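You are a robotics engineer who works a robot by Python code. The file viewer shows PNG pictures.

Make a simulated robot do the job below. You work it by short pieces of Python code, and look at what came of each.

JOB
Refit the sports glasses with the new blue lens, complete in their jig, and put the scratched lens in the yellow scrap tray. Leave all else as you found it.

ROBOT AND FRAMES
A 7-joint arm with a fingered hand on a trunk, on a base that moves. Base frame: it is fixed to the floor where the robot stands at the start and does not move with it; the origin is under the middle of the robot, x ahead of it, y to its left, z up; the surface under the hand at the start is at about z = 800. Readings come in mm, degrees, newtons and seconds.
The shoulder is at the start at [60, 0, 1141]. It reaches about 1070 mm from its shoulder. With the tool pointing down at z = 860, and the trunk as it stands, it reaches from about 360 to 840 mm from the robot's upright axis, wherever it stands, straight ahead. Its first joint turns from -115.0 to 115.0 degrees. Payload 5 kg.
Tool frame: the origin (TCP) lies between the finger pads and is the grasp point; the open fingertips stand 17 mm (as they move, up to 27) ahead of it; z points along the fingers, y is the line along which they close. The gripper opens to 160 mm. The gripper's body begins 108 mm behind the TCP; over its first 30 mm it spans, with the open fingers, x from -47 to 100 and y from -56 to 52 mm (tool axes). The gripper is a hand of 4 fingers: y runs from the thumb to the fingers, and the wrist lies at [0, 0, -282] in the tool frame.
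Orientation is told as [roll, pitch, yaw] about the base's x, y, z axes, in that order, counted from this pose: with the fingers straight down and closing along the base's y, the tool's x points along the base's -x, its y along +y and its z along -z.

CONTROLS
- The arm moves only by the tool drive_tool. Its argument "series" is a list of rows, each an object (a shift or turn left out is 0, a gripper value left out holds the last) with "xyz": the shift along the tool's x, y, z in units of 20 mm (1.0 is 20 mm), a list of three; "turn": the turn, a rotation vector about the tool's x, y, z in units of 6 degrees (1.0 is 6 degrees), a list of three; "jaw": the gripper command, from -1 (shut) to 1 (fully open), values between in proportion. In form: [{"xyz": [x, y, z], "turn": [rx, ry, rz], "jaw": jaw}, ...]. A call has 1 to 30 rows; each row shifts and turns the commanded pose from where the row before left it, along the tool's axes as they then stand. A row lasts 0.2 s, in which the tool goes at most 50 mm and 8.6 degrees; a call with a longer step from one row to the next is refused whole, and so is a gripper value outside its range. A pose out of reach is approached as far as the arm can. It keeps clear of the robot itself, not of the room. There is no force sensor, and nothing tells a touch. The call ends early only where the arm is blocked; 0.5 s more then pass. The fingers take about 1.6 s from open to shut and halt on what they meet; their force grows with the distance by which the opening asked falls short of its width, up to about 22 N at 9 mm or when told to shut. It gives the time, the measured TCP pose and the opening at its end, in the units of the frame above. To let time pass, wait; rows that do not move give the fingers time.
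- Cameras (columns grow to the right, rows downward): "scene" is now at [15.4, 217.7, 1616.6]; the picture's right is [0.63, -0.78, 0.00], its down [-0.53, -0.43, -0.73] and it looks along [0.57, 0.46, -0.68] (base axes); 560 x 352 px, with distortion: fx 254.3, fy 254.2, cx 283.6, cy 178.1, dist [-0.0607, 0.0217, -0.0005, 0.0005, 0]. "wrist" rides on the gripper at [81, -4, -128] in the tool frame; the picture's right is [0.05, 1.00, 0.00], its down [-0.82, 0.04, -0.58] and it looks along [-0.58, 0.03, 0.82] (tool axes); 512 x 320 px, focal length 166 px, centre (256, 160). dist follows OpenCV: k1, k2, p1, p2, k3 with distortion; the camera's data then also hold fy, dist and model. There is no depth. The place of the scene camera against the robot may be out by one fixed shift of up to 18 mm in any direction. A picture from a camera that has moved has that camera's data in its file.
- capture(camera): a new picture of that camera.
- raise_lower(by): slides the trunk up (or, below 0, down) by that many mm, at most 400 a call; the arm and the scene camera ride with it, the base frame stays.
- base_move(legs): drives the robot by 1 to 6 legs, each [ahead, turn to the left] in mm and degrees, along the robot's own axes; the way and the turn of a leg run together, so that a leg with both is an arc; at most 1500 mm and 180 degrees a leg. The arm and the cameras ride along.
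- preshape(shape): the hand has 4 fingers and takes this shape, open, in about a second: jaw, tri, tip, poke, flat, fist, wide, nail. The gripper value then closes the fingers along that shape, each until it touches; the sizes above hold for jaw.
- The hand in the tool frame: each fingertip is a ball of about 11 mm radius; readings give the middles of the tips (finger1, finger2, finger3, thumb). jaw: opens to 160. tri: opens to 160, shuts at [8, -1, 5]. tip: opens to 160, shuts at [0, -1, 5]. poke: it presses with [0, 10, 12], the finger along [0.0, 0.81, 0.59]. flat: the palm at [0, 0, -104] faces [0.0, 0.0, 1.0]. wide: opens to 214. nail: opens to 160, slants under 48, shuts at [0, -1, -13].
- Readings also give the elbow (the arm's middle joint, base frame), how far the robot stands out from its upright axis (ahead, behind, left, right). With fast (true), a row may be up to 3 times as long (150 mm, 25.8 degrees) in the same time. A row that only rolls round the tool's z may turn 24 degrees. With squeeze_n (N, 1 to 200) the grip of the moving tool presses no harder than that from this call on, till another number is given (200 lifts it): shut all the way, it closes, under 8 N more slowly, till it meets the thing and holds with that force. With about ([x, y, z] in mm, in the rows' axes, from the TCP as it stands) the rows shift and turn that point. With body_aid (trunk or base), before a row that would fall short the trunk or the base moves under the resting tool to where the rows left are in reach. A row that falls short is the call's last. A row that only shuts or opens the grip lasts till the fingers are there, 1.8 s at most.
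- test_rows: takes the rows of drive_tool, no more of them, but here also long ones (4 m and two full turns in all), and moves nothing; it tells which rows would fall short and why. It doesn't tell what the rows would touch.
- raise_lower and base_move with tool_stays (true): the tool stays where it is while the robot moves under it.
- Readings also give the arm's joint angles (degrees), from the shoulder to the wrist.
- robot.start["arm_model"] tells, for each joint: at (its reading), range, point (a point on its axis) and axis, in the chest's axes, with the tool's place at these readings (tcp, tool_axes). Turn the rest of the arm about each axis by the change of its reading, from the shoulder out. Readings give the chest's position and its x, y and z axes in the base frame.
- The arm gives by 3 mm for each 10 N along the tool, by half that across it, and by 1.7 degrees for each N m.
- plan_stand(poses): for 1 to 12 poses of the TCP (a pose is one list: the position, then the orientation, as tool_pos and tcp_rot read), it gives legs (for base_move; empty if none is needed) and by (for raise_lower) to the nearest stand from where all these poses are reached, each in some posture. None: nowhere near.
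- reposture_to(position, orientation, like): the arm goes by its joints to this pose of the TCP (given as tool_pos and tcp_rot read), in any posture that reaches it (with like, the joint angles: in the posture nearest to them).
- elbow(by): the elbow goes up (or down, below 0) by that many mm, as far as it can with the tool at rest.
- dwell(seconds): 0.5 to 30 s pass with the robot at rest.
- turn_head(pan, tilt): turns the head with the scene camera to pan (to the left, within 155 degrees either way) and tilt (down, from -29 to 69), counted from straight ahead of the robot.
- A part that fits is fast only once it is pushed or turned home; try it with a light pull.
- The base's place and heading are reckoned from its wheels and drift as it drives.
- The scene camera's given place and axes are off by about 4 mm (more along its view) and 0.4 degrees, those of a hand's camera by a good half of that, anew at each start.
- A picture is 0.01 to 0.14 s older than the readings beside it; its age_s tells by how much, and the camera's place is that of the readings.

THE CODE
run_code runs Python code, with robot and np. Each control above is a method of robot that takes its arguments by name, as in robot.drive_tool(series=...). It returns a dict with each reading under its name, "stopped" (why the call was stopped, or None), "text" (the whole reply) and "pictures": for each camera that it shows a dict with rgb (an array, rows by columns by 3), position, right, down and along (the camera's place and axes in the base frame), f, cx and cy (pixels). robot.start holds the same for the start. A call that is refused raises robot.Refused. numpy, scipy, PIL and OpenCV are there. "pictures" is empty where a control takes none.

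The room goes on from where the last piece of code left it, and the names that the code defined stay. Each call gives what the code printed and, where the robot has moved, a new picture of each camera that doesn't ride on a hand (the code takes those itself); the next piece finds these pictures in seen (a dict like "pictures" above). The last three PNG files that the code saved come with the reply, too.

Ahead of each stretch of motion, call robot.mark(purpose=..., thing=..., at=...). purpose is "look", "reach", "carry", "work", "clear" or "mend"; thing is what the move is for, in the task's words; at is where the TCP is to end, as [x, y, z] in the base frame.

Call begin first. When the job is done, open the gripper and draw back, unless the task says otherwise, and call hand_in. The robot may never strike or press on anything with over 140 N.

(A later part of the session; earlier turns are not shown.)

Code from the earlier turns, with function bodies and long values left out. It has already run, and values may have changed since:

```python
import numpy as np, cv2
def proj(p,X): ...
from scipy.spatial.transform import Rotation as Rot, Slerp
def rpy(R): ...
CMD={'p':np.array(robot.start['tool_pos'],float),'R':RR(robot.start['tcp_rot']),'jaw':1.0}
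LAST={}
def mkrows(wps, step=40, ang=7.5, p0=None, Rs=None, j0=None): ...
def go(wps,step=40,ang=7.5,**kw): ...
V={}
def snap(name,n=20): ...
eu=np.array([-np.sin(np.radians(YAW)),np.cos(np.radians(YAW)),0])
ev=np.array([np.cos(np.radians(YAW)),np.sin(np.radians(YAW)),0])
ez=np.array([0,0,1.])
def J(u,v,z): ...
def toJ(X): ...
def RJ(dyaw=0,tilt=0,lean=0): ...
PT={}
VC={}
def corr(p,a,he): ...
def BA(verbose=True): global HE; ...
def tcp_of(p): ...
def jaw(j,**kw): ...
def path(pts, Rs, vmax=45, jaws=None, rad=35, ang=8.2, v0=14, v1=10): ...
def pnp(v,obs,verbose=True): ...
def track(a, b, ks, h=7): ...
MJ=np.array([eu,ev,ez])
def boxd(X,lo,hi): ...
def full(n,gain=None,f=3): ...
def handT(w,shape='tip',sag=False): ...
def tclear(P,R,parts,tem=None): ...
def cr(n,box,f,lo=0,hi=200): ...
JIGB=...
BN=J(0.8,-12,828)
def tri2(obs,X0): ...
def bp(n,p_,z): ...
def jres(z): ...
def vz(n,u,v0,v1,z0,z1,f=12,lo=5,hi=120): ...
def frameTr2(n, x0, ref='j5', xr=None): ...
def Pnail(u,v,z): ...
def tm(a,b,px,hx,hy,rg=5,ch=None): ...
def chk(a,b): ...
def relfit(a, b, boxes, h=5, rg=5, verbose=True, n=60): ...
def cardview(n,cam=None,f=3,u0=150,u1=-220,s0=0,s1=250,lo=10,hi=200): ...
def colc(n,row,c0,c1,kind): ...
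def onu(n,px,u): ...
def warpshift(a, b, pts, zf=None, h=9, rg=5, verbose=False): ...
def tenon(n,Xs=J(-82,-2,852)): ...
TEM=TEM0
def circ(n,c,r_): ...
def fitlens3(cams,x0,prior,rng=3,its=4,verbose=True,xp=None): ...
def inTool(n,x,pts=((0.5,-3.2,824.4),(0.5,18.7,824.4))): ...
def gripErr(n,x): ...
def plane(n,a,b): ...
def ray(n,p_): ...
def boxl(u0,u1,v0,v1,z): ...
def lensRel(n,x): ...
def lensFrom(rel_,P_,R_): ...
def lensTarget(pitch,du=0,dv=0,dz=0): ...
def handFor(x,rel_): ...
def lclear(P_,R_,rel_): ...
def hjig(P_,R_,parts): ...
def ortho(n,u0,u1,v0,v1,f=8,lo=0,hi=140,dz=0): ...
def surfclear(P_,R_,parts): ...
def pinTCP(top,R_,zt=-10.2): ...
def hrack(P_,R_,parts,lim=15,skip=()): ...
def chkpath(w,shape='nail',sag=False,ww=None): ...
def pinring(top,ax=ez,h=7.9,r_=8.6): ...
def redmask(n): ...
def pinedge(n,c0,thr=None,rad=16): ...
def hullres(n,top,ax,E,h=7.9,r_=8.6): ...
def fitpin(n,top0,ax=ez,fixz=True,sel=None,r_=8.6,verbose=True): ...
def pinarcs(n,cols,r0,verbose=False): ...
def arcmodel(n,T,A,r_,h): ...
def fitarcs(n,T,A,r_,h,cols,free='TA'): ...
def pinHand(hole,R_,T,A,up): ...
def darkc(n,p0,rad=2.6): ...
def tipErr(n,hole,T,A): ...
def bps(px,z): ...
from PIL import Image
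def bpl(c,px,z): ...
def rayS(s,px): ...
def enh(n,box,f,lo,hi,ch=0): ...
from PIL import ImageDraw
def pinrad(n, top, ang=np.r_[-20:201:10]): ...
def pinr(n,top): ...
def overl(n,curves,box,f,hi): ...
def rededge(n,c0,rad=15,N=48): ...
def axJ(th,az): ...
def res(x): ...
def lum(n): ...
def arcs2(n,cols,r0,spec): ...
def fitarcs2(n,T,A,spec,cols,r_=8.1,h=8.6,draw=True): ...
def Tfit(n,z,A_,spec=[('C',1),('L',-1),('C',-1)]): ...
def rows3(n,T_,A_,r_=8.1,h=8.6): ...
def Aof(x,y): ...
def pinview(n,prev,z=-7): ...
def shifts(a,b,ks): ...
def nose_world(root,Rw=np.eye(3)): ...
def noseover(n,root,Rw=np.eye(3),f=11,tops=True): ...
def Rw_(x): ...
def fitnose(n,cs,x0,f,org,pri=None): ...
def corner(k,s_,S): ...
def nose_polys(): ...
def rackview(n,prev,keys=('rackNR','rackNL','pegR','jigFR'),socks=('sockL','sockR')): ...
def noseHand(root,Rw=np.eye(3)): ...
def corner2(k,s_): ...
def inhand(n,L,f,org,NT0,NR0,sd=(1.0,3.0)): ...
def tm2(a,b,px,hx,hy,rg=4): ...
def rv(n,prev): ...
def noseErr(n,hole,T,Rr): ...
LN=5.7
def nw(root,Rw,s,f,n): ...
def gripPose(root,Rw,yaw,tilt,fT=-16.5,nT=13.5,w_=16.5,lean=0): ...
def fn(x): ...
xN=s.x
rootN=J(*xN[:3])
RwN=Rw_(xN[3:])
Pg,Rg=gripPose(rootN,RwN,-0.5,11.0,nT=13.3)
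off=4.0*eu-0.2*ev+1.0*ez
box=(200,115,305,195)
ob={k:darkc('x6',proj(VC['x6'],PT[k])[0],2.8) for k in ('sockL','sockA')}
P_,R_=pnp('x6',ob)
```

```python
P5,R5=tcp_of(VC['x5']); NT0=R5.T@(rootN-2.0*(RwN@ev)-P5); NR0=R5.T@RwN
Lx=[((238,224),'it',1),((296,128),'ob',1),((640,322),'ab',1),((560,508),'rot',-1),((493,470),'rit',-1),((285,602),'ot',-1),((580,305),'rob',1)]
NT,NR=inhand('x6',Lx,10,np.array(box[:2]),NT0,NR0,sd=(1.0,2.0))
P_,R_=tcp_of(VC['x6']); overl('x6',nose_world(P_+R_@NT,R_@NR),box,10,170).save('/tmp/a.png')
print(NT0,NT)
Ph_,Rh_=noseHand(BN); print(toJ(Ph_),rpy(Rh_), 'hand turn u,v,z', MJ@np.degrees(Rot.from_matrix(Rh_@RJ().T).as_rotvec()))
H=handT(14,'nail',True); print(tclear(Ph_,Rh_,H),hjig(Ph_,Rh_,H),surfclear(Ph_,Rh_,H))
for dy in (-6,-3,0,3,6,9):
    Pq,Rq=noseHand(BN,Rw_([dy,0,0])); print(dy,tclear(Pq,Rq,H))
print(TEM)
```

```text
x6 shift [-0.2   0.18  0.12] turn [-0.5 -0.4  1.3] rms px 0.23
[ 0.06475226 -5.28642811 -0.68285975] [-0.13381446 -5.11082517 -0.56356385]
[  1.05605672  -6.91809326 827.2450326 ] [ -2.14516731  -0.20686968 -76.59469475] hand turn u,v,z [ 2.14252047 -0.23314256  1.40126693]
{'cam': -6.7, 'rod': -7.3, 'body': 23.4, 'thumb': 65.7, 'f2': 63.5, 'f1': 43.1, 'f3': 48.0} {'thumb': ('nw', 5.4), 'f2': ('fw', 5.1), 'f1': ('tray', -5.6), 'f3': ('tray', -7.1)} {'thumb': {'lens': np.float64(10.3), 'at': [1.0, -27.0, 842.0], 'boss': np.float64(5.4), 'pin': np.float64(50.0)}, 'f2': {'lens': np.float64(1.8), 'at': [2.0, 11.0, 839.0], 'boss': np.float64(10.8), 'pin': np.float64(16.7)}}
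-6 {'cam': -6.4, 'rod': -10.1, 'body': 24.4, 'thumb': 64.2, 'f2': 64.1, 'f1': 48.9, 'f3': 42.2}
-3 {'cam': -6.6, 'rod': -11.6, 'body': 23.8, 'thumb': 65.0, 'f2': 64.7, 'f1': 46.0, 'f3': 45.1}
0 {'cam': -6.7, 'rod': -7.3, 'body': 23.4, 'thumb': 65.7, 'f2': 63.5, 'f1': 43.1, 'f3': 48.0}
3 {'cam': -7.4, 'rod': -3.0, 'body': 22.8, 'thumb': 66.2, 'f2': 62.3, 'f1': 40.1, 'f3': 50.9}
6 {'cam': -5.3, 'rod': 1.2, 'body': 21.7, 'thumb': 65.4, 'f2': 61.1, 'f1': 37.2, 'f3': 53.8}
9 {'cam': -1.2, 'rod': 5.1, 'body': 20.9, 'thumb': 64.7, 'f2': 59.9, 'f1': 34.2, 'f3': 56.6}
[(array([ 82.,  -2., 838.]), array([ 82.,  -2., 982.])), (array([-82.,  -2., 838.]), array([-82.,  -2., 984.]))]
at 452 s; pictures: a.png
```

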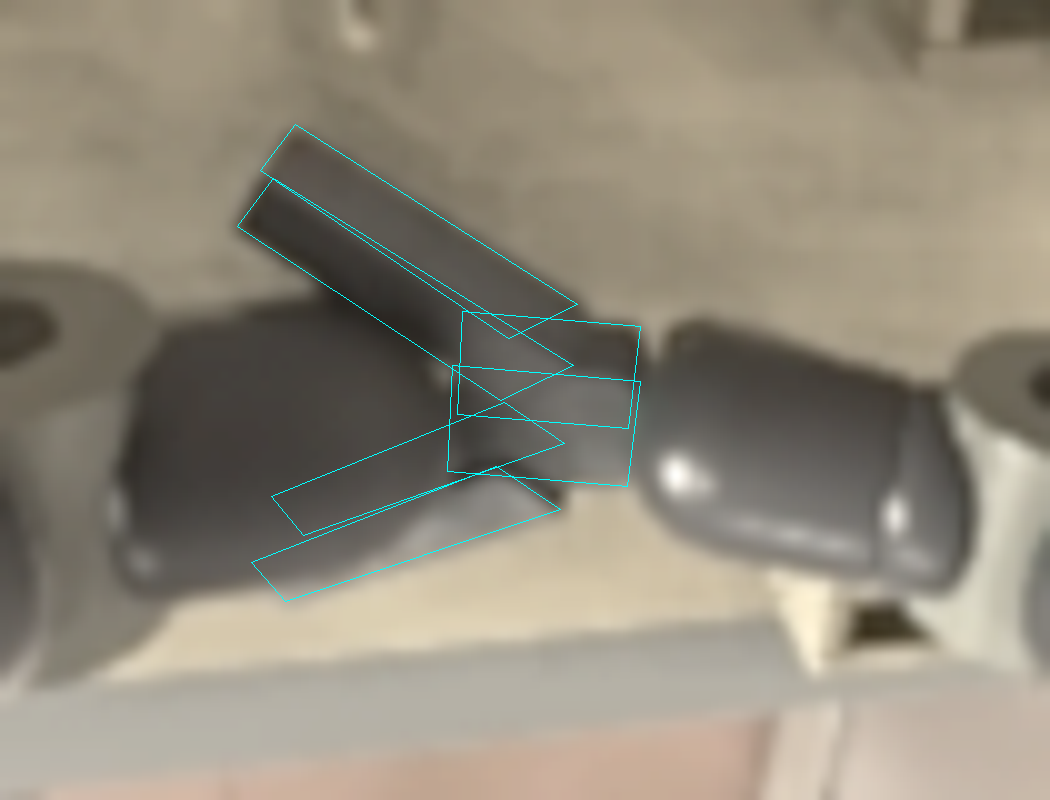

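```python
for n_,p in V.items():
    if 'tips' in p:
        t=p['tips']
        if t[1][2]<-7 and t[1][1]<30 and n_[0] in 'nmovwxqstu': print(n_,t[0].round(0),t[2].round(0),'w',round(t[1][1]-t[3][1]-23.5,1),toJ(p['tp']).round(0))
H=handT(14,'nail',True); print(tclear(J(0.6,-11.2,828.2),RJ(5.5,2,0),H))
```

```text
w2 [ 29. 123. -12.] [-30. 123. -13.] w 35.7 [  -7.   24. 1033.]
n1 [ 31. 126. -15.] [-29. 125. -15.] w 35.7 [  1. -11. 906.]
n2 [ 31. 126. -15.] [-29. 125. -15.] w 35.7 [  1.  -9. 849.]
n3 [ 31. 126. -15.] [-29. 125. -15.] w 35.7 [  1. -11. 829.]
n4 [ 31. 126. -15.] [-29. 125. -15.] w 16.7 [  1. -12. 829.]
n5 [ 31. 100.   3.] [-30. 100.   3.] w 11.9 [ -0.  -9. 852.]
n6 [ 31. 100.   3.] [-30. 100.   3.] w 11.9 [  0. -10. 886.]
n7 [30. 93.  5.] [-31.  95.   5.] w 11.9 [-226.  -32.  852.]
n8 [30. 93.  5.] [-31.  95.   5.] w 12.7 [-225.  -34.  829.]
n9 [30. 93.  5.] [-31.  95.   5.] w 12.7 [-223.  -34.  820.]
n10 [30. 93.  5.] [-31.  95.   5.] w 12.7 [-222.  -35.  819.]
n11 [30. 95.  5.] [-29.  95.   5.] w 12.8 [-223.  -34.  818.]
n12 [ 30. 122. -12.] [-30. 124. -15.] w 33.2 [-224.  -34.  866.]
q1 [ 30. 124. -15.] [-30. 125. -14.] w 33.1 [-198.    1.  836.]
q2 [ 30. 124. -15.] [-30. 125. -14.] w 33.1 [-199.    2.  813.]
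q3 [ 31. 110.  -4.] [-30. 112.  -4.] w 10.4 [-199.    2.  813.]
q4 [30. 94.  3.] [-30.  97.   4.] w 10.9 [-198.    2.  837.]
q5 [30. 94.  3.] [-30.  97.   4.] w 9.9 [-29.  33. 849.]
q6 [30. 94.  3.] [-30.  97.   4.] w 9.9 [-29.  34. 837.]
q7 [30. 94.  3.] [-30.  97.   4.] w 9.9 [-30.  32. 831.]
q8 [30. 94.  3.] [-31.  94.   4.] w 8.5 [-29.  33. 828.]
q9 [30. 94.  3.] [-31.  94.   4.] w 8.3 [-29.  34. 830.]
q10 [30. 94.  3.] [-31.  94.   4.] w 8.3 [-31.  34. 834.]
q11 [ 31. 122. -12.] [-30. 124. -15.] w 27.9 [-30.  33. 848.]
u1 [ 30. 126. -15.] [-31. 124. -14.] w 31.2 [120. 101.   9.]
u2 [ 30. 126. -15.] [-30. 125. -15.] w 30.2 [117. 102.  -2.]
u3 [ 30. 126. -15.] [-30. 125. -15.] w 30.8 [117. 102.  -2.]
u4 [ 30. 124. -14.] [-30. 124. -14.] w 12.5 [117. 102.  -1.]
u5 [ 29. 122. -13.] [-30. 119. -10.] w 33.3 [116. 102.  -2.]
u6 [ 29. 125. -15.] [-30. 125. -15.] w 35.8 [123.  99.   8.]
u7 [ 29. 125. -15.] [-30. 118.  -8.] w 30.3 [120. 101.   5.]
u8 [ 30. 116.  -7.] [-30. 113.  -5.] w 10.2 [121. 100.   3.]
u9 [ 30. 106.  -2.] [-30. 113.  -5.] w 10.2 [120.  99.  28.]
u10 [ 30. 106.  -2.] [-30. 112.  -5.] w 9.5 [ 158. -275.  156.]
u11 [ 30. 107.  -2.] [-30. 107.  -2.] w 9.5 [ 159. -275.  901.]
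u12 [31. 96.  4.] [-30.  95.   4.] w 9.9 [ 35.  34. 850.]
u13 [31. 96.  4.] [-30.  96.   4.] w 9.9 [ 31.  32. 839.]
u14 [30. 95.  4.] [-30.  95.   4.] w 8.5 [ 30.  32. 839.]
u15 [31. 95.  5.] [-30.  94.   4.] w 9.3 [ 32.  33. 839.]
u15b [31. 95.  5.] [-30.  94.   4.] w 9.3 [ 32.  33. 839.]
u16 [31. 95.  5.] [-30.  94.   4.] w 9.3 [ 34.  32. 838.]
u17 [30. 94.  6.] [-30.  95.   4.] w 8.8 [ 35.  33. 843.]
u18 [30. 94.  6.] [-30.  95.   5.] w 7.8 [ 32.  34. 835.]
u19 [31. 95.  4.] [-30.  95.   5.] w 9.8 [ 34.  33. 833.]
u20 [31. 95.  4.] [-30.  94.   4.] w 8.5 [ 35.  32. 837.]
u21 [30. 94.  5.] [-30.  94.   4.] w 8.5 [ 32.  33. 839.]
u22 [ 30. 124. -15.] [-30. 123. -13.] w 28.7 [ 33.  33. 833.]
v5 [ 30. 126. -15.] [-30. 124. -14.] w 32.7 [-225.  -18.  816.]
v6 [ 30. 117.  -8.] [-30. 116.  -7.] w 10.6 [-226.  -19.  816.]
v7 [ 30. 101.   3.] [-30.  94.   4.] w 9.6 [-228.  -28.  819.]
v8 [ 30. 101.   3.] [-30.  94.   4.] w 9.6 [-226.  -26.  812.]
v9 [ 30. 101.   3.] [-30.  94.   4.] w 8.0 [-228.  -26.  812.]
v10 [ 30. 101.   3.] [-30.  94.   4.] w 8.0 [-227.  -26.  815.]
v11 [ 30. 107.  -1.] [-30.  94.   4.] w 8.0 [-227.  -25.  812.]
v12 [ 30. 107.  -1.] [-30.  94.   4.] w 7.8 [-227.  -25.  812.]
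v13 [ 30. 107.  -1.] [-30.  94.   4.] w 7.8 [-228.  -28.  816.]
x1 [ 30. 113.  -4.] [-30. 107.  -2.] w 7.5 [-227.   69.  806.]
x2 [ 30. 123. -14.] [-30. 124. -14.] w 28.8 [-228.   69.  806.]
x3 [ 29. 124. -15.] [-30. 124. -14.] w 30.8 [-225.   62.  828.]
x4 [ 29. 124. -15.] [-30. 124. -14.] w 28.0 [-226.   61.  810.]
x5 [ 30. 112.  -5.] [-30. 112.  -4.] w 14.5 [-225.   61.  810.]
x6 [ 30. 101.   3.] [-30. 100.   2.] w 14.5 [-225.   63.  824.]
{'cam': 6.3, 'rod': 12.9, 'body': 24.2, 'thumb': 66.6, 'f2': 62.1, 'f1': 34.4, 'f3': 43.9}
at 452 s; pictures: none, as the robot has not moved
```

```python
rim=np.array([J(92,95,827),J(-92,95,827),J(-92,203,827),J(92,203,827),J(92,95,827)])
def dens(C,n=20): return np.vstack([np.linspace(a,b,n) for a,b in zip(C[:-1],C[1:])])
def ovf(n,curves,f=3):
    im=cr(n,(0,0,512,320),f,0,np.percentile(V[n]['rgb'],97)); d=ImageDraw.Draw(im)
    for C in curves:
        C=dens(np.array(C)); c=VC[n]; ok=(C-c['position'])@c['along']>10; U=(proj(c,C[ok])+.5)*f; d.line([tuple(u) for u in U],fill=(0,255,255))
    return im
ovf('x2',[rim]).save('/tmp/a.png'); ovf('u22',[rim]).save('/tmp/b.png'); ovf('u12',[rim]).save('/tmp/c.png')
```

```text
at 452 s; pictures: a.png, b.png, c.png
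```

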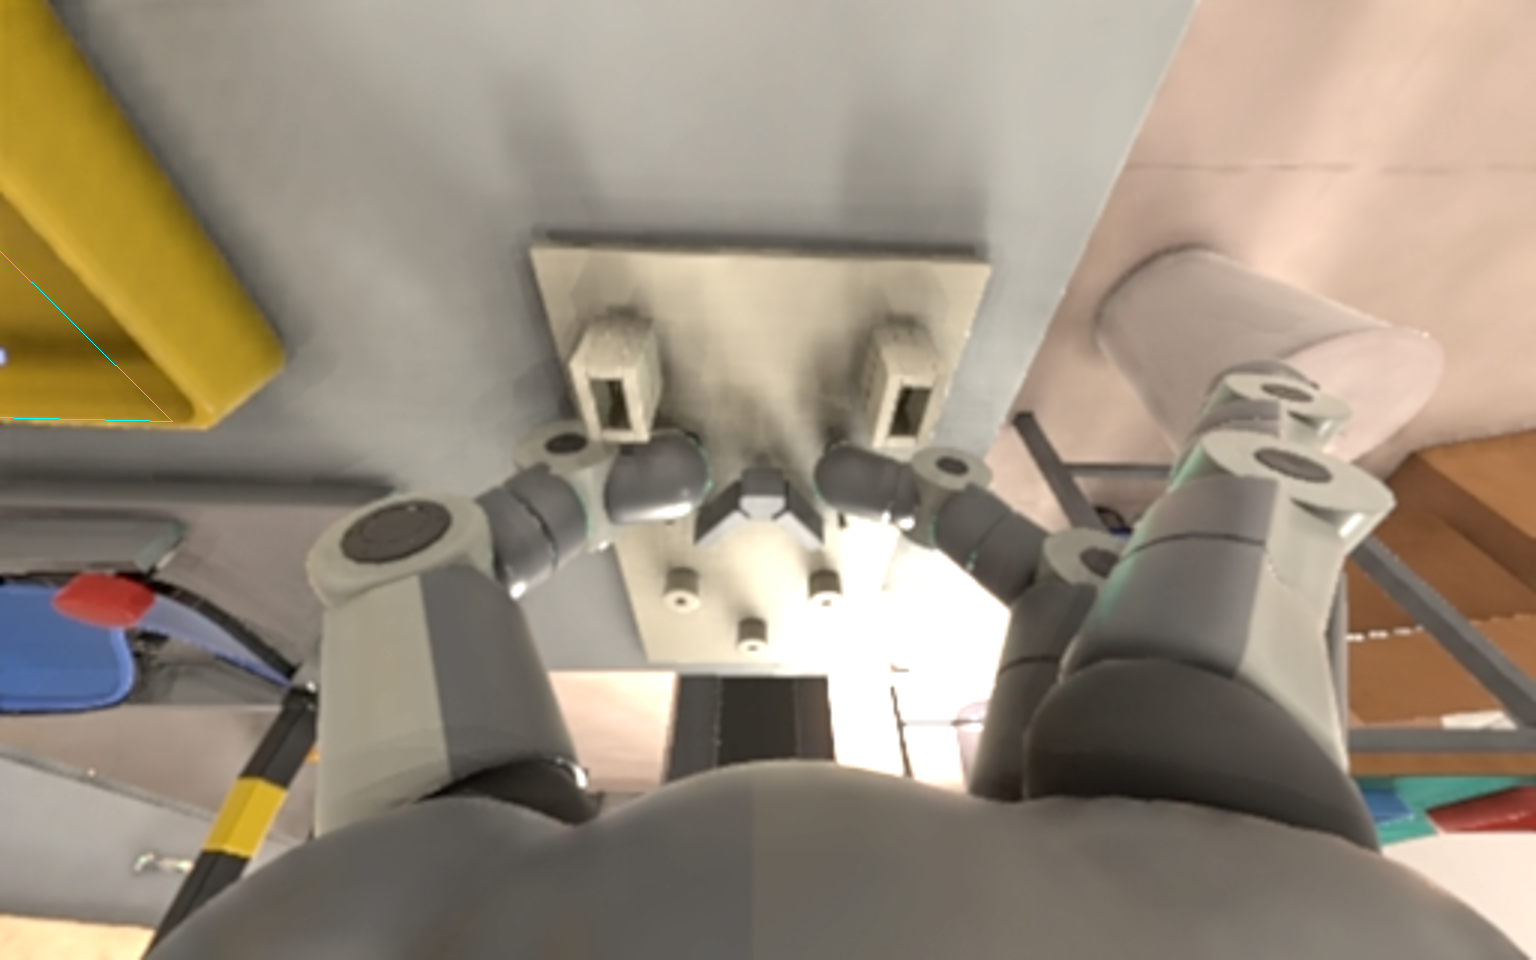

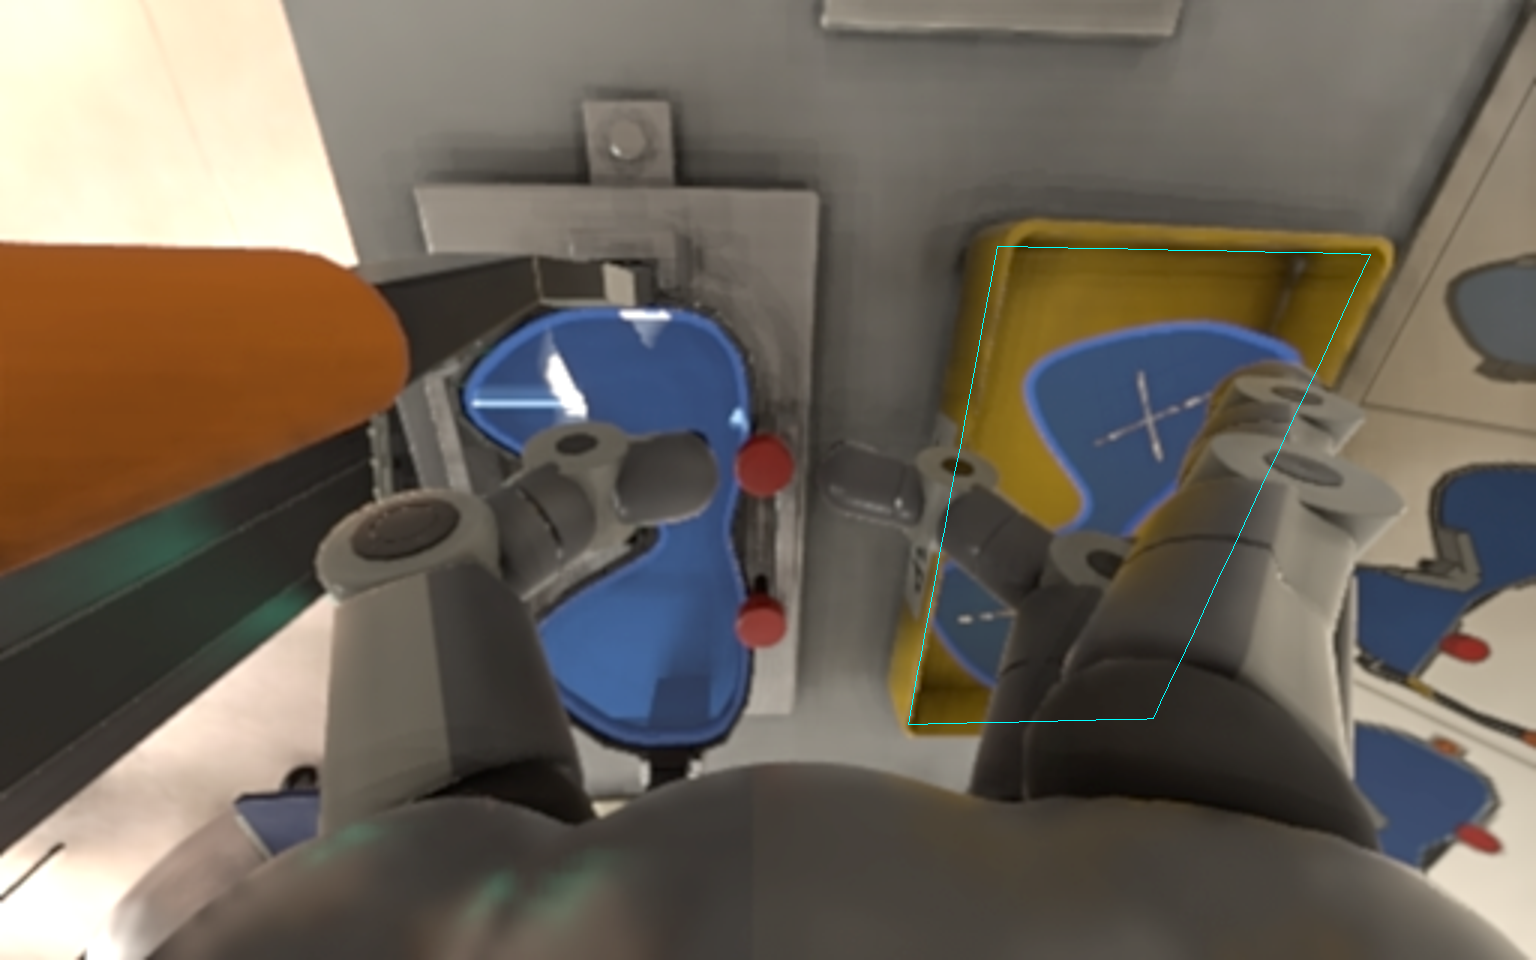

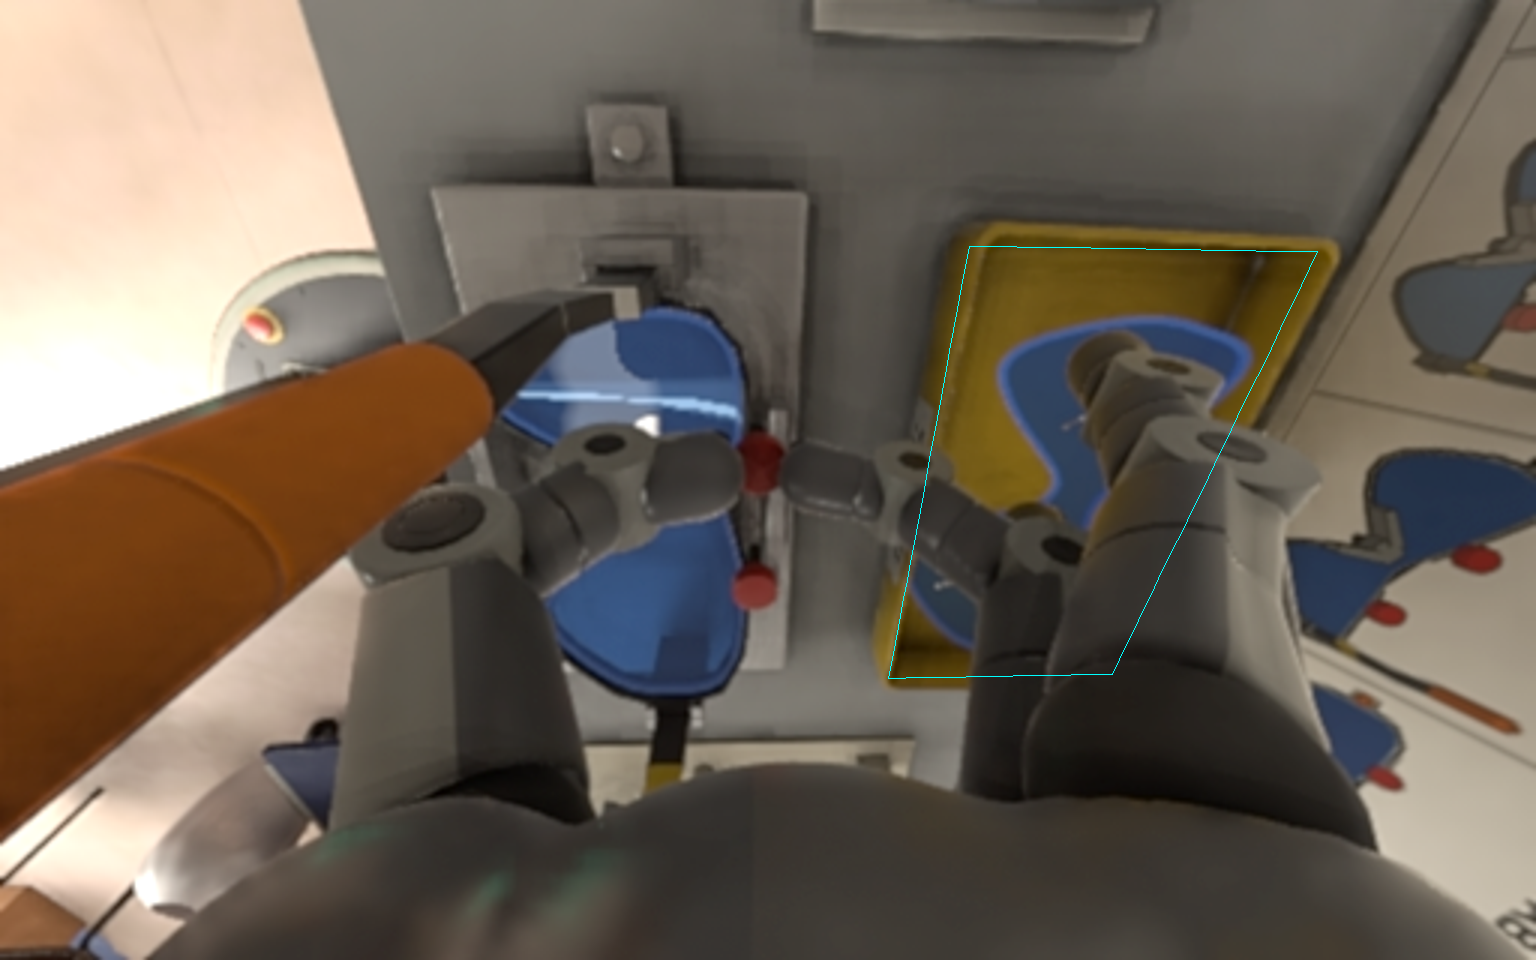

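```python
a=cr('x2',(0,95,110,165),9,0,220); b=cr('u22',(285,190,345,260),9,0,130); c=cr('u22',(305,60,375,130),9,0,130)
W=Image.new('RGB',(1200,1280)); W.paste(a,(0,0)); W.paste(b,(0,640)); W.paste(c,(560,640)); W.save('/tmp/a.png')
print(toJ(VC['x2']['position']),toJ(VC['u22']['position']),toJ(VC['u12']['position']))
```

```text
[-222.44546646  169.20163108  917.51606775] [ 88.26222694  26.73015959 974.77253827] [ 98.83794775  29.90459035 987.62996843]
at 452 s; pictures: a.png
```

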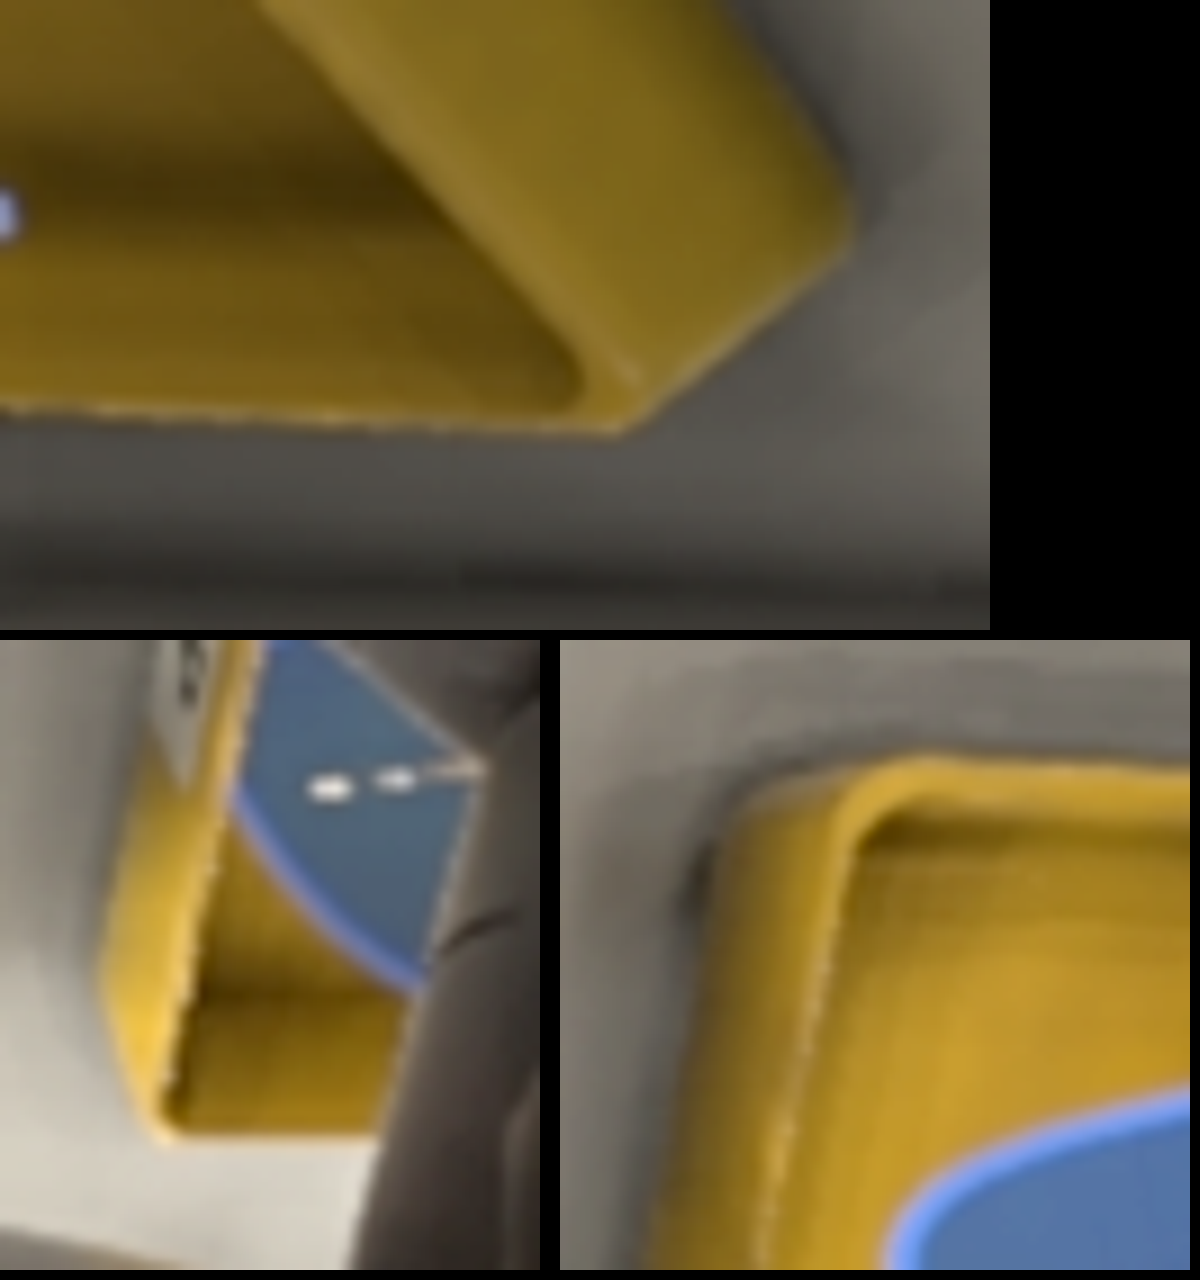

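```python
pa=np.array([645,438])/9+[0,95]-.5; pb=np.array([150,1143-640])/9+[285,190]-.5
X=tri2([('x2',pa),('u22',pb)],J(-100,92,827))
zr=toJ(X)[2]
for p_ in [(0,413),(300,425),(600,437)]: print('x2 outer',toJ(bp('x2',np.array(p_)/9+[0,95]-.5,zr)).round(1))
for p_ in [(222,645-640),(190,850-640),(160,1060-640)]: print('u22 outer',toJ(bp('u22',np.array(p_)/9+[285,190]-.5,zr)).round(1))
for p_ in [(835-560,830-640),(790-560,1020-640),(745-560,1240-640)]: print('u22 outer',toJ(bp('u22',np.array(p_)/9+[305,60]-.5,zr)).round(1))
for p_ in [(270,645-640),(222,880-640),(190,1060-640)]: print('u22 inner',toJ(bp('u22',np.array(p_)/9+[285,190]-.5,zr)).round(1))
```

```text
[-100.2   93.3  827.6] [-0.2 -0.4 -1.   0.5]
x2 outer [-54.8  94.  827.6]
x2 outer [-75.6  93.5 827.6]
x2 outer [-96.8  92.9 827.6]
u22 outer [-13.9  91.9 827.6]
u22 outer [-45.4  92.5 827.6]
u22 outer [-82.8  93.7 827.6]
u22 outer [ 92.8  97.2 827.6]
u22 outer [ 76.4  96.4 827.6]
u22 outer [ 55.4  96.1 827.6]
u22 inner [-13.9  97.8 827.6]
u22 inner [-50.5  97.5 827.6]
u22 inner [-82.9  97.9 827.6]
at 452 s; pictures: none, as the robot has not moved
```

```python
def rimc(P,R,tips):
    X=toJ(P+np.array(tips,float)@R.T); return (boxd(X,(-100,94.5,797),(100,98.5,827.6))-11).round(1)
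def nosePose(tip,Rh):
    Rw=Rh@NR; root=tip+LN*Rw@ez; return root-Rh@NT
for zroot in (830,828):
  for tl_ in (2,4,5,6,7):
    for yw in (1.5,4):
        Rh=RJ(yw,tl_,0); P_=nosePose(J(0.8,-12,zroot-LN),Rh); H=handT(14,'nail',True); c=tclear(P_,Rh,H)
        print(zroot,tl_,yw,toJ(P_).round(1),'cam',c['cam'],c['rod'],'thumb',hjig(P_,Rh,H)['thumb'],'rim',rimc(P_,Rh,[(30,95,4),(-30,95,4),(30,101,2.7),(-30,101,2.7)]))
print(JIGB)
```

```text
830 2 1.5 [  1.   -7.3 829.6] cam -3.0 3.3 thumb ('nw', 3.9) rim [-3.4 -4.9 -7.8 -8.2]
830 2 4 [  1.2  -7.3 829.6] cam 0.4 6.8 thumb ('nw', 3.9) rim [-1.9 -6.  -6.8 -8.2]
830 4 1.5 [  1.   -7.5 829.8] cam 1.2 8.4 thumb ('nw', 2.3) rim [-1.9 -3.2 -4.2 -4.5]
830 4 4 [  1.2  -7.5 829.8] cam 4.7 11.9 thumb ('nw', 2.3) rim [-0.6 -4.  -3.7 -4.5]
830 5 1.5 [  1.   -7.6 829.8] cam 3.4 10.9 thumb ('nw', 1.5) rim [-0.7 -1.9 -2.4 -2.6]
830 5 4 [  1.2  -7.6 829.8] cam 6.8 14.4 thumb ('nw', 1.5) rim [ 0.5 -2.6 -1.9 -2.6]
830 6 1.5 [  1.   -7.7 829.9] cam 5.5 13.4 thumb ('nw', 0.7) rim [ 0.6 -0.5 -0.6 -0.8]
830 6 4 [  1.2  -7.7 829.9] cam 9.0 16.9 thumb ('nw', 0.7) rim [ 1.7 -1.1 -0.1 -0.8]
830 7 1.5 [  1.   -7.8 830. ] cam 7.7 15.9 thumb ('nw', -0.1) rim [2.  1.1 1.3 1.1]
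830 7 4 [  1.2  -7.8 830. ] cam 11.2 19.4 thumb ('nw', -0.1) rim [3.  0.5 1.7 1. ]
828 2 1.5 [  1.   -7.3 827.6] cam -3.0 3.3 thumb ('nw', 2.1) rim [ -3.5  -5.   -9.2 -10.2]
828 2 4 [  1.2  -7.3 827.6] cam 0.4 6.8 thumb ('nw', 2.2) rim [ -2.   -6.1  -7.8 -10.2]
828 4 1.5 [  1.   -7.5 827.8] cam 1.2 8.4 thumb ('nw', 0.5) rim [-2.8 -4.2 -6.1 -6.5]
828 4 4 [  1.2  -7.5 827.8] cam 4.7 11.9 thumb ('nw', 0.6) rim [-1.3 -5.2 -5.4 -6.5]
828 5 1.5 [  1.   -7.6 827.8] cam 3.4 10.9 thumb ('nw', -0.3) rim [-1.9 -3.2 -4.3 -4.6]
828 5 4 [  1.2  -7.6 827.8] cam 6.8 14.4 thumb ('nw', -0.2) rim [-0.5 -4.1 -3.7 -4.6]
828 6 1.5 [  1.   -7.7 827.9] cam 5.5 13.4 thumb ('nw', -1.1) rim [-0.8 -2.  -2.5 -2.8]
828 6 4 [  1.2  -7.7 827.9] cam 9.0 16.9 thumb ('nw', -1.0) rim [ 0.5 -2.7 -2.  -2.8]
828 7 1.5 [  1.   -7.8 828. ] cam 7.7 15.9 thumb ('nw', -1.9) rim [ 0.5 -0.5 -0.7 -0.9]
828 7 4 [  1.2  -7.8 828. ] cam 11.2 19.4 thumb ('nw', -1.8) rim [ 1.7 -1.2 -0.2 -1. ]
{'plate': ((-104, -67, 797), (105, 47, 810)), 'nw': ((-55, -66, 810), (55, -59.7, 831.3)), 'fw': ((-40, 36, 810), (40, 42, 828)), 'pR': ((-92, -14, 810), (-79, 9.5, 848)), 'pL': ((79, -14, 810), (92, 9.5, 848)), 'plL': ((26, 27, 810), (35, 36, 821)), 'plR': ((-34, 27, 810), (-25, 36, 821)), 'plN': ((-4, -17, 810), (5, -7, 819)), 'tL': ((41, -57, 810), (51, -47, 828)), 'tR': ((-51, -57, 810), (-41, -47, 828)), 'table': ((-293, -96, 760), (900, 450, 797))}
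at 452 s; pictures: none, as the robot has not moved
```

```python
Rh=RJ(2.5,6,0); Ptar=nosePose(J(0.8,-12,830-LN),Rh)
off=4.0*eu+0.0*ev+0.8*ez
Phov=Ptar+24*ez-1.5*ev
pts=[J(-222,90,880)-off,J(-150,104,893)-off,J(-8,104,900)-off,J(1,-9.5,905)-off,Phov-off]
w=path(pts,[(0.35,RJ(0,8,0)),(0.8,Rh)],vmax=45,rad=35,v0=12,v1=10)
def cardc(P,R,H):
    X=np.vstack([toJ(P+h[:,:3]@R.T)+np.c_[0*h[:,3],h[:,3],0*h[:,3]] for h in H.values()]); return round(float((245+0.25*(X[:,2]-797)-X[:,1]).min()),0)
for P_,R_,j_,_ in w:
    H=handT(14,'nail',True); c=tclear(P_+off,R_,H); k=min(c,key=c.get); print(toJ(P_+off).round(0),k,c[k],hjig(P_+off,R_,H),hrack(P_+off,R_,H,20,skip=('nose',)),cardc(P_+off,R_,handT(14,'nail',False)))
rows,_,_,_=mkrows(w,40,8.5); print(len(rows)); print(robot.test_rows(series=rows)['text'][:200])
```

```text
[-225.   68.  834.] cam 44.2 {} {} 65.0
[-224.   77.  853.] cam 50.5 {} {} 60.0
[-208.   91.  879.] cam 57.8 {} {} 52.0
[-166.  100.  890.] body 53.9 {} {} 44.0
[-121.  104.  894.] thumb 31.4 {} {} 41.0
[-76. 104. 897.] thumb 14.0 {} {} 41.0
[-32. 103. 899.] thumb 38.4 {} {} 42.0
[ -5.  71. 901.] body 38.5 {} {} 74.0
[ -2.  26. 903.] cam 30.4 {} {} 118.0
[  1.  -8. 889.] cam 22.0 {} {} 148.0
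[  1.  -9. 865.] cam 8.7 {} {} 144.0
[  1.  -9. 854.] cam 8.5 {'thumb': ('nw', 23.5), 'f1': ('tray', 22.5), 'f3': ('tray', 21.9)} {} 141.0
12
every row is in reach
fingertips at the last pose, as now bent (base frame): [[508.0, 396.0, 864.0], [432.0, 345.0, 868.0], [522.0, 337.0, 864.0], [395.0, 336.0, 866.0]]
at 452 s; pictures: scene
```

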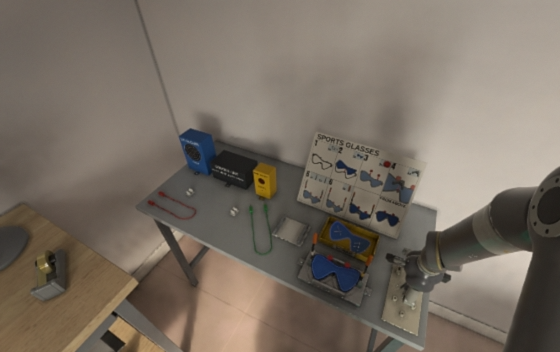

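```python
pts=[J(-222,92,880)-off,J(-150,111,893)-off,J(-6,111,902)-off,J(1,-11,914)-off,Phov-off]
w=path(pts,[(0.35,RJ(0,8,0)),(0.8,Rh)],vmax=42,rad=35,v0=12,v1=8)
print([ (toJ(P_+off).round(0).tolist(),min(tclear(P_+off,R_,H).values())) for P_,R_,_,_ in w])
robot.mark(purpose='carry',thing='nose piece',at=[float(x) for x in Ptar])
r=go(w,ang=8.5)
snap('x7',60); VC['x7']=corr(V['x7'],np.zeros(6),HE); full('x7')
ob=track('n2','x7',['jigFL','jigFR','jigNL','clampL','frameR','wFL']); print(ob)
cr('x7',(200,105,305,195),10,0,np.percentile(V['x7']['rgb'][105:195,200:305],98)).save('/tmp/b.png')
```

```text
[([-225.0, 69.0, 834.0], 44.4), ([-224.0, 78.0, 852.0], 51.0), ([-209.0, 93.0, 878.0], 60.2), ([-171.0, 105.0, 889.0], 60.4), ([-130.0, 111.0, 894.0], 41.7), ([-88.0, 111.0, 897.0], 21.0), ([-46.0, 111.0, 900.0], 33.6), ([-9.0, 96.0, 903.0], 50.6), ([-3.0, 55.0, 908.0], 38.5), ([-0.0, 13.0, 911.0], 38.8), ([1.0, -10.0, 888.0], 22.7), ([1.0, -10.0, 866.0], 9.4), ([1.0, -9.0, 854.0], 8.5)]
t 454.7 pos [418.6, 340.6, 852.9] rot [6.5, 0.3, -75.7] w 14.1 stop None | cmd [418.7 338.4 853.1] [  6.    0.  -75.5]
  tips [[30.2, 100.9, 2.7], [0.1, 15.2, -12.3], [-29.9, 100.3, 2.1], [0.3, -21.6, -13.7]] q [-46.4, 31.0, -1.1, 118.6, -13.7, 28.8, 29.4] chest [0.6, -0.2, 1141.3]
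std 3.2120633618032985
x7 cam [380.5 415.7 980.2] in tool [  82.8   -3.9 -128.1]
{'jigFR': (np.float64(281.82), np.float64(193.95)), 'jigNL': (np.float64(182.12), np.float64(-8.13)), 'clampL': (np.float64(261.68), np.float64(-12.84)), 'frameR': (np.float64(270.45), np.float64(200.0)), 'wFL': (np.float64(308.8), np.float64(101.09))}
at 455 s; pictures: scene, full.png, b.png
```

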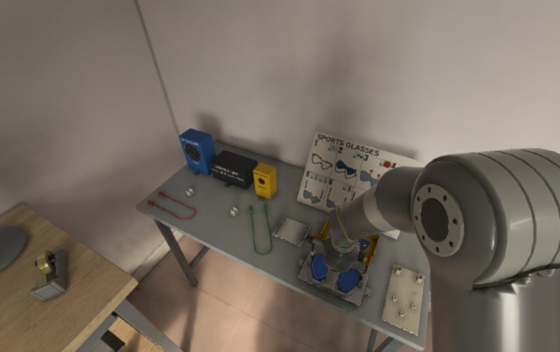

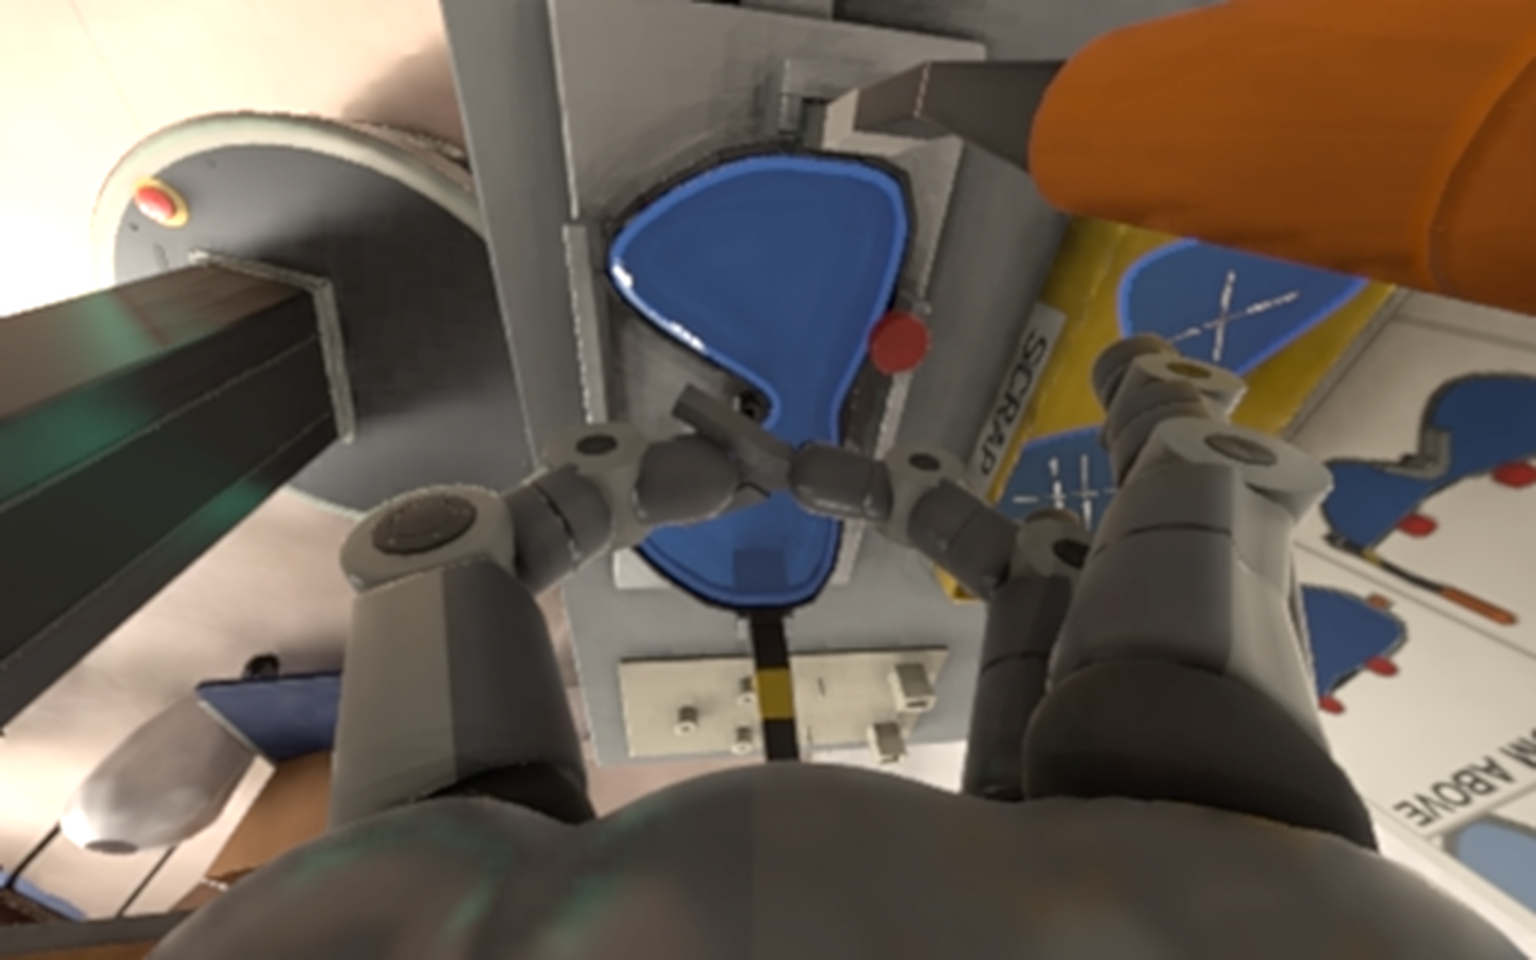

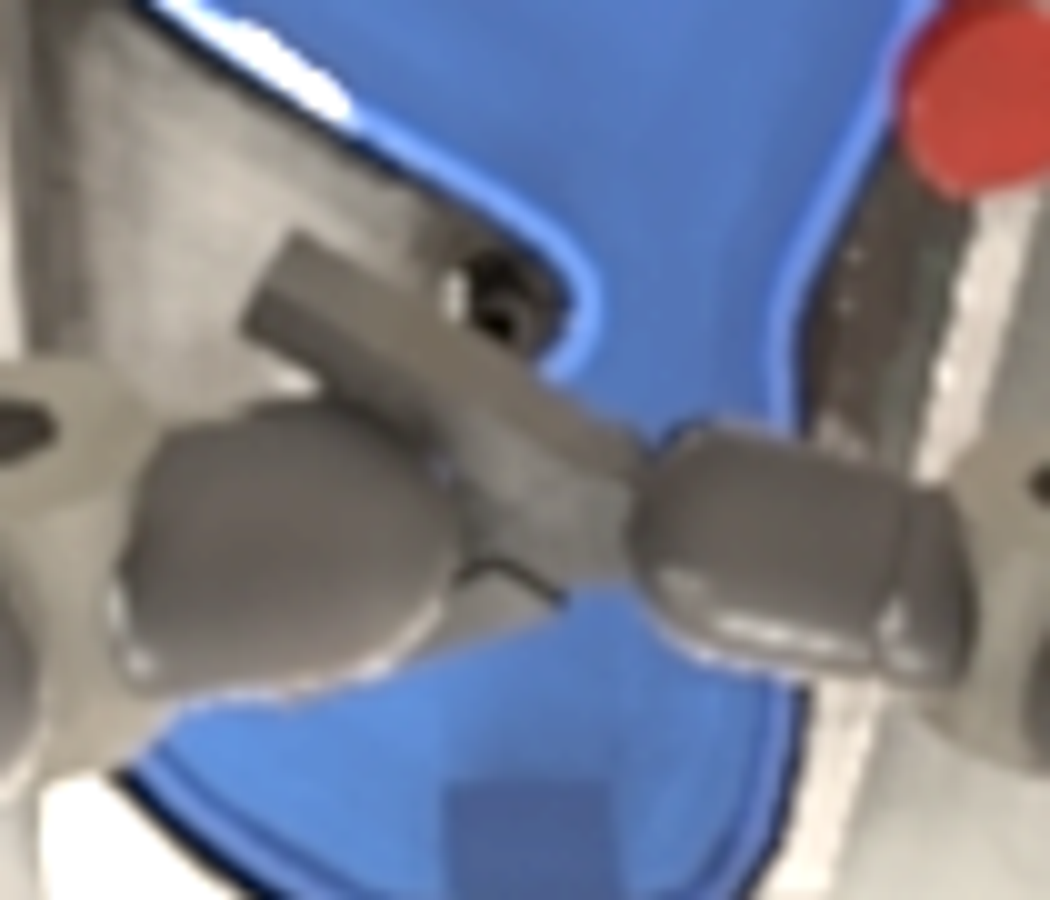

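```python
for k in PT:
    X=toJ(PT[k])
    if abs(X[0])<130 and abs(X[1])<110: print(k,X.round(1),(proj(VC['x7'],PT[k])[0]).round(1))
im=cr('x7',(170,0,350,210),6,0,np.percentile(V['x7']['rgb'][0:210,170:350],98)); im.save('/tmp/a.png')
enh('x7',(236,122,264,150),30,5,90,1).save('/tmp/b.png')
print(darkc('x7',(200+497/10-.5,105+318/10-.5),1.8))
```

```text
apexL [  6.7   0.3 836.5] [263.1 136.7]
apexR [ -5.2   0.5 837.1] [262.  147.5]
crossL [ 42.9  -6.6 831.2] [259.3  96.7]
dip [ -0.1  18.6 831.5] [278.8 140.9]
hubN [  0.4 -16.  837. ] [246.1 142.2]
jigFL [105.7  47.3 809.8] [329.4  13.9]
jigFR [-103.4   46.6  810.5] [282.  194.4]
jigNL [105.1 -67.  807.1] [181.8  -6.4]
jigNR [-103.4  -67.1  810.5] [204.9 196.1]
pinL [ 30.9  31.5 837.9] [299.8 114.9]
pinR [-29.   31.2 838.8] [286.8 167.2]
sLa [ 56.7 -23.4 836. ] [240.9  78.9]
sLd [ 60.3   6.5 838.3] [279.   77.4]
topR [-81.   -1.8 985.2] [280.9 402.9]
wallNL [ 56.2 -59.4 832.6] [194.3  74.9]
wingLo [ 22.8 -31.1 838.7] [230.8 120.5]
wingRo [-21.6 -31.1 838.8] [230.6 161.2]
rootRi [ -3.9 -11.2 837.4] [250.7 146.3]
rootRo [ -8.   -4.6 837.3] [256.9 149.9]
wingLi [ 17.3 -32.5 839.9] [229.2 126.8]
wingRi [-16.2 -33.2 838.1] [228.5 156.6]
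boss [  0.8 -12.  827.4] [249.4 137.5]
holeR [-29.6  31.2 830.7] [284.9 163.3]
x1 [-45.9 -14.2 833. ] [245.1 175.4]
x2 [-40.2  -0.3 831.3] [257.3 170.7]
hR [-29.5  31.2 830.7] [284.9 163.2]
hingeT [ 85.1   4.4 847. ] [285.3  38.4]
frameC [ 75.4  19.6 846. ] [302.9  57.7]
frameR [-76.8  18.3 845. ] [270.5 200.6]
wallR [-36.3  37.1 831. ] [288.6 168. ]
hL [ 30.5  31.2 830.7] [297.  112.6]
wFL [ 40.2  42.5 827. ] [309.4 101.8]
wFR [-40.2  36.6 827. ] [286.7 168.5]
topL [ 82.  -2. 985.] [-5780.8  -130. ]
plN [  0.8 -12.  819. ] [248.8 133.8]
pRb [-79. -14. 810.] [243.  182.8]
k_tray [-95.   93.6 827. ] [316.8 198.2]
k_wall [ 41.7  37.3 827. ] [304.7  99.9]
k_lobeP [ 47.8 -50.7 828. ] [207.4  86.1]
k_postF [-79.6   8.2 810. ] [258.7 183. ]
k_scrap [ 17.5  92.9 815. ] [341.9 121.9]
k_pilR [-28.3  31.3 821. ] [283.1 157.6]
hN [  0.8 -12.  828. ] [249.5 137.7]
pinR2 [-29.5  32.1 839. ] [287.6 167.6]
clampL [117.6  -7.3 806. ] [264.5 -16.7]
frL [ 76.  19. 845.] [301.8  56.4]
hingeL [ 82.  -2. 850.] [276.2  43. ]
lensFL [ 55.  26. 836.] [299.9  85.8]
clampR [-118.    -5.7  806. ] [247.  199.6]
blockR [-88.    7.1 810. ] [257.3 187.3]
[249.305742   136.99688837]
at 455 s; pictures: a.png, b.png
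```

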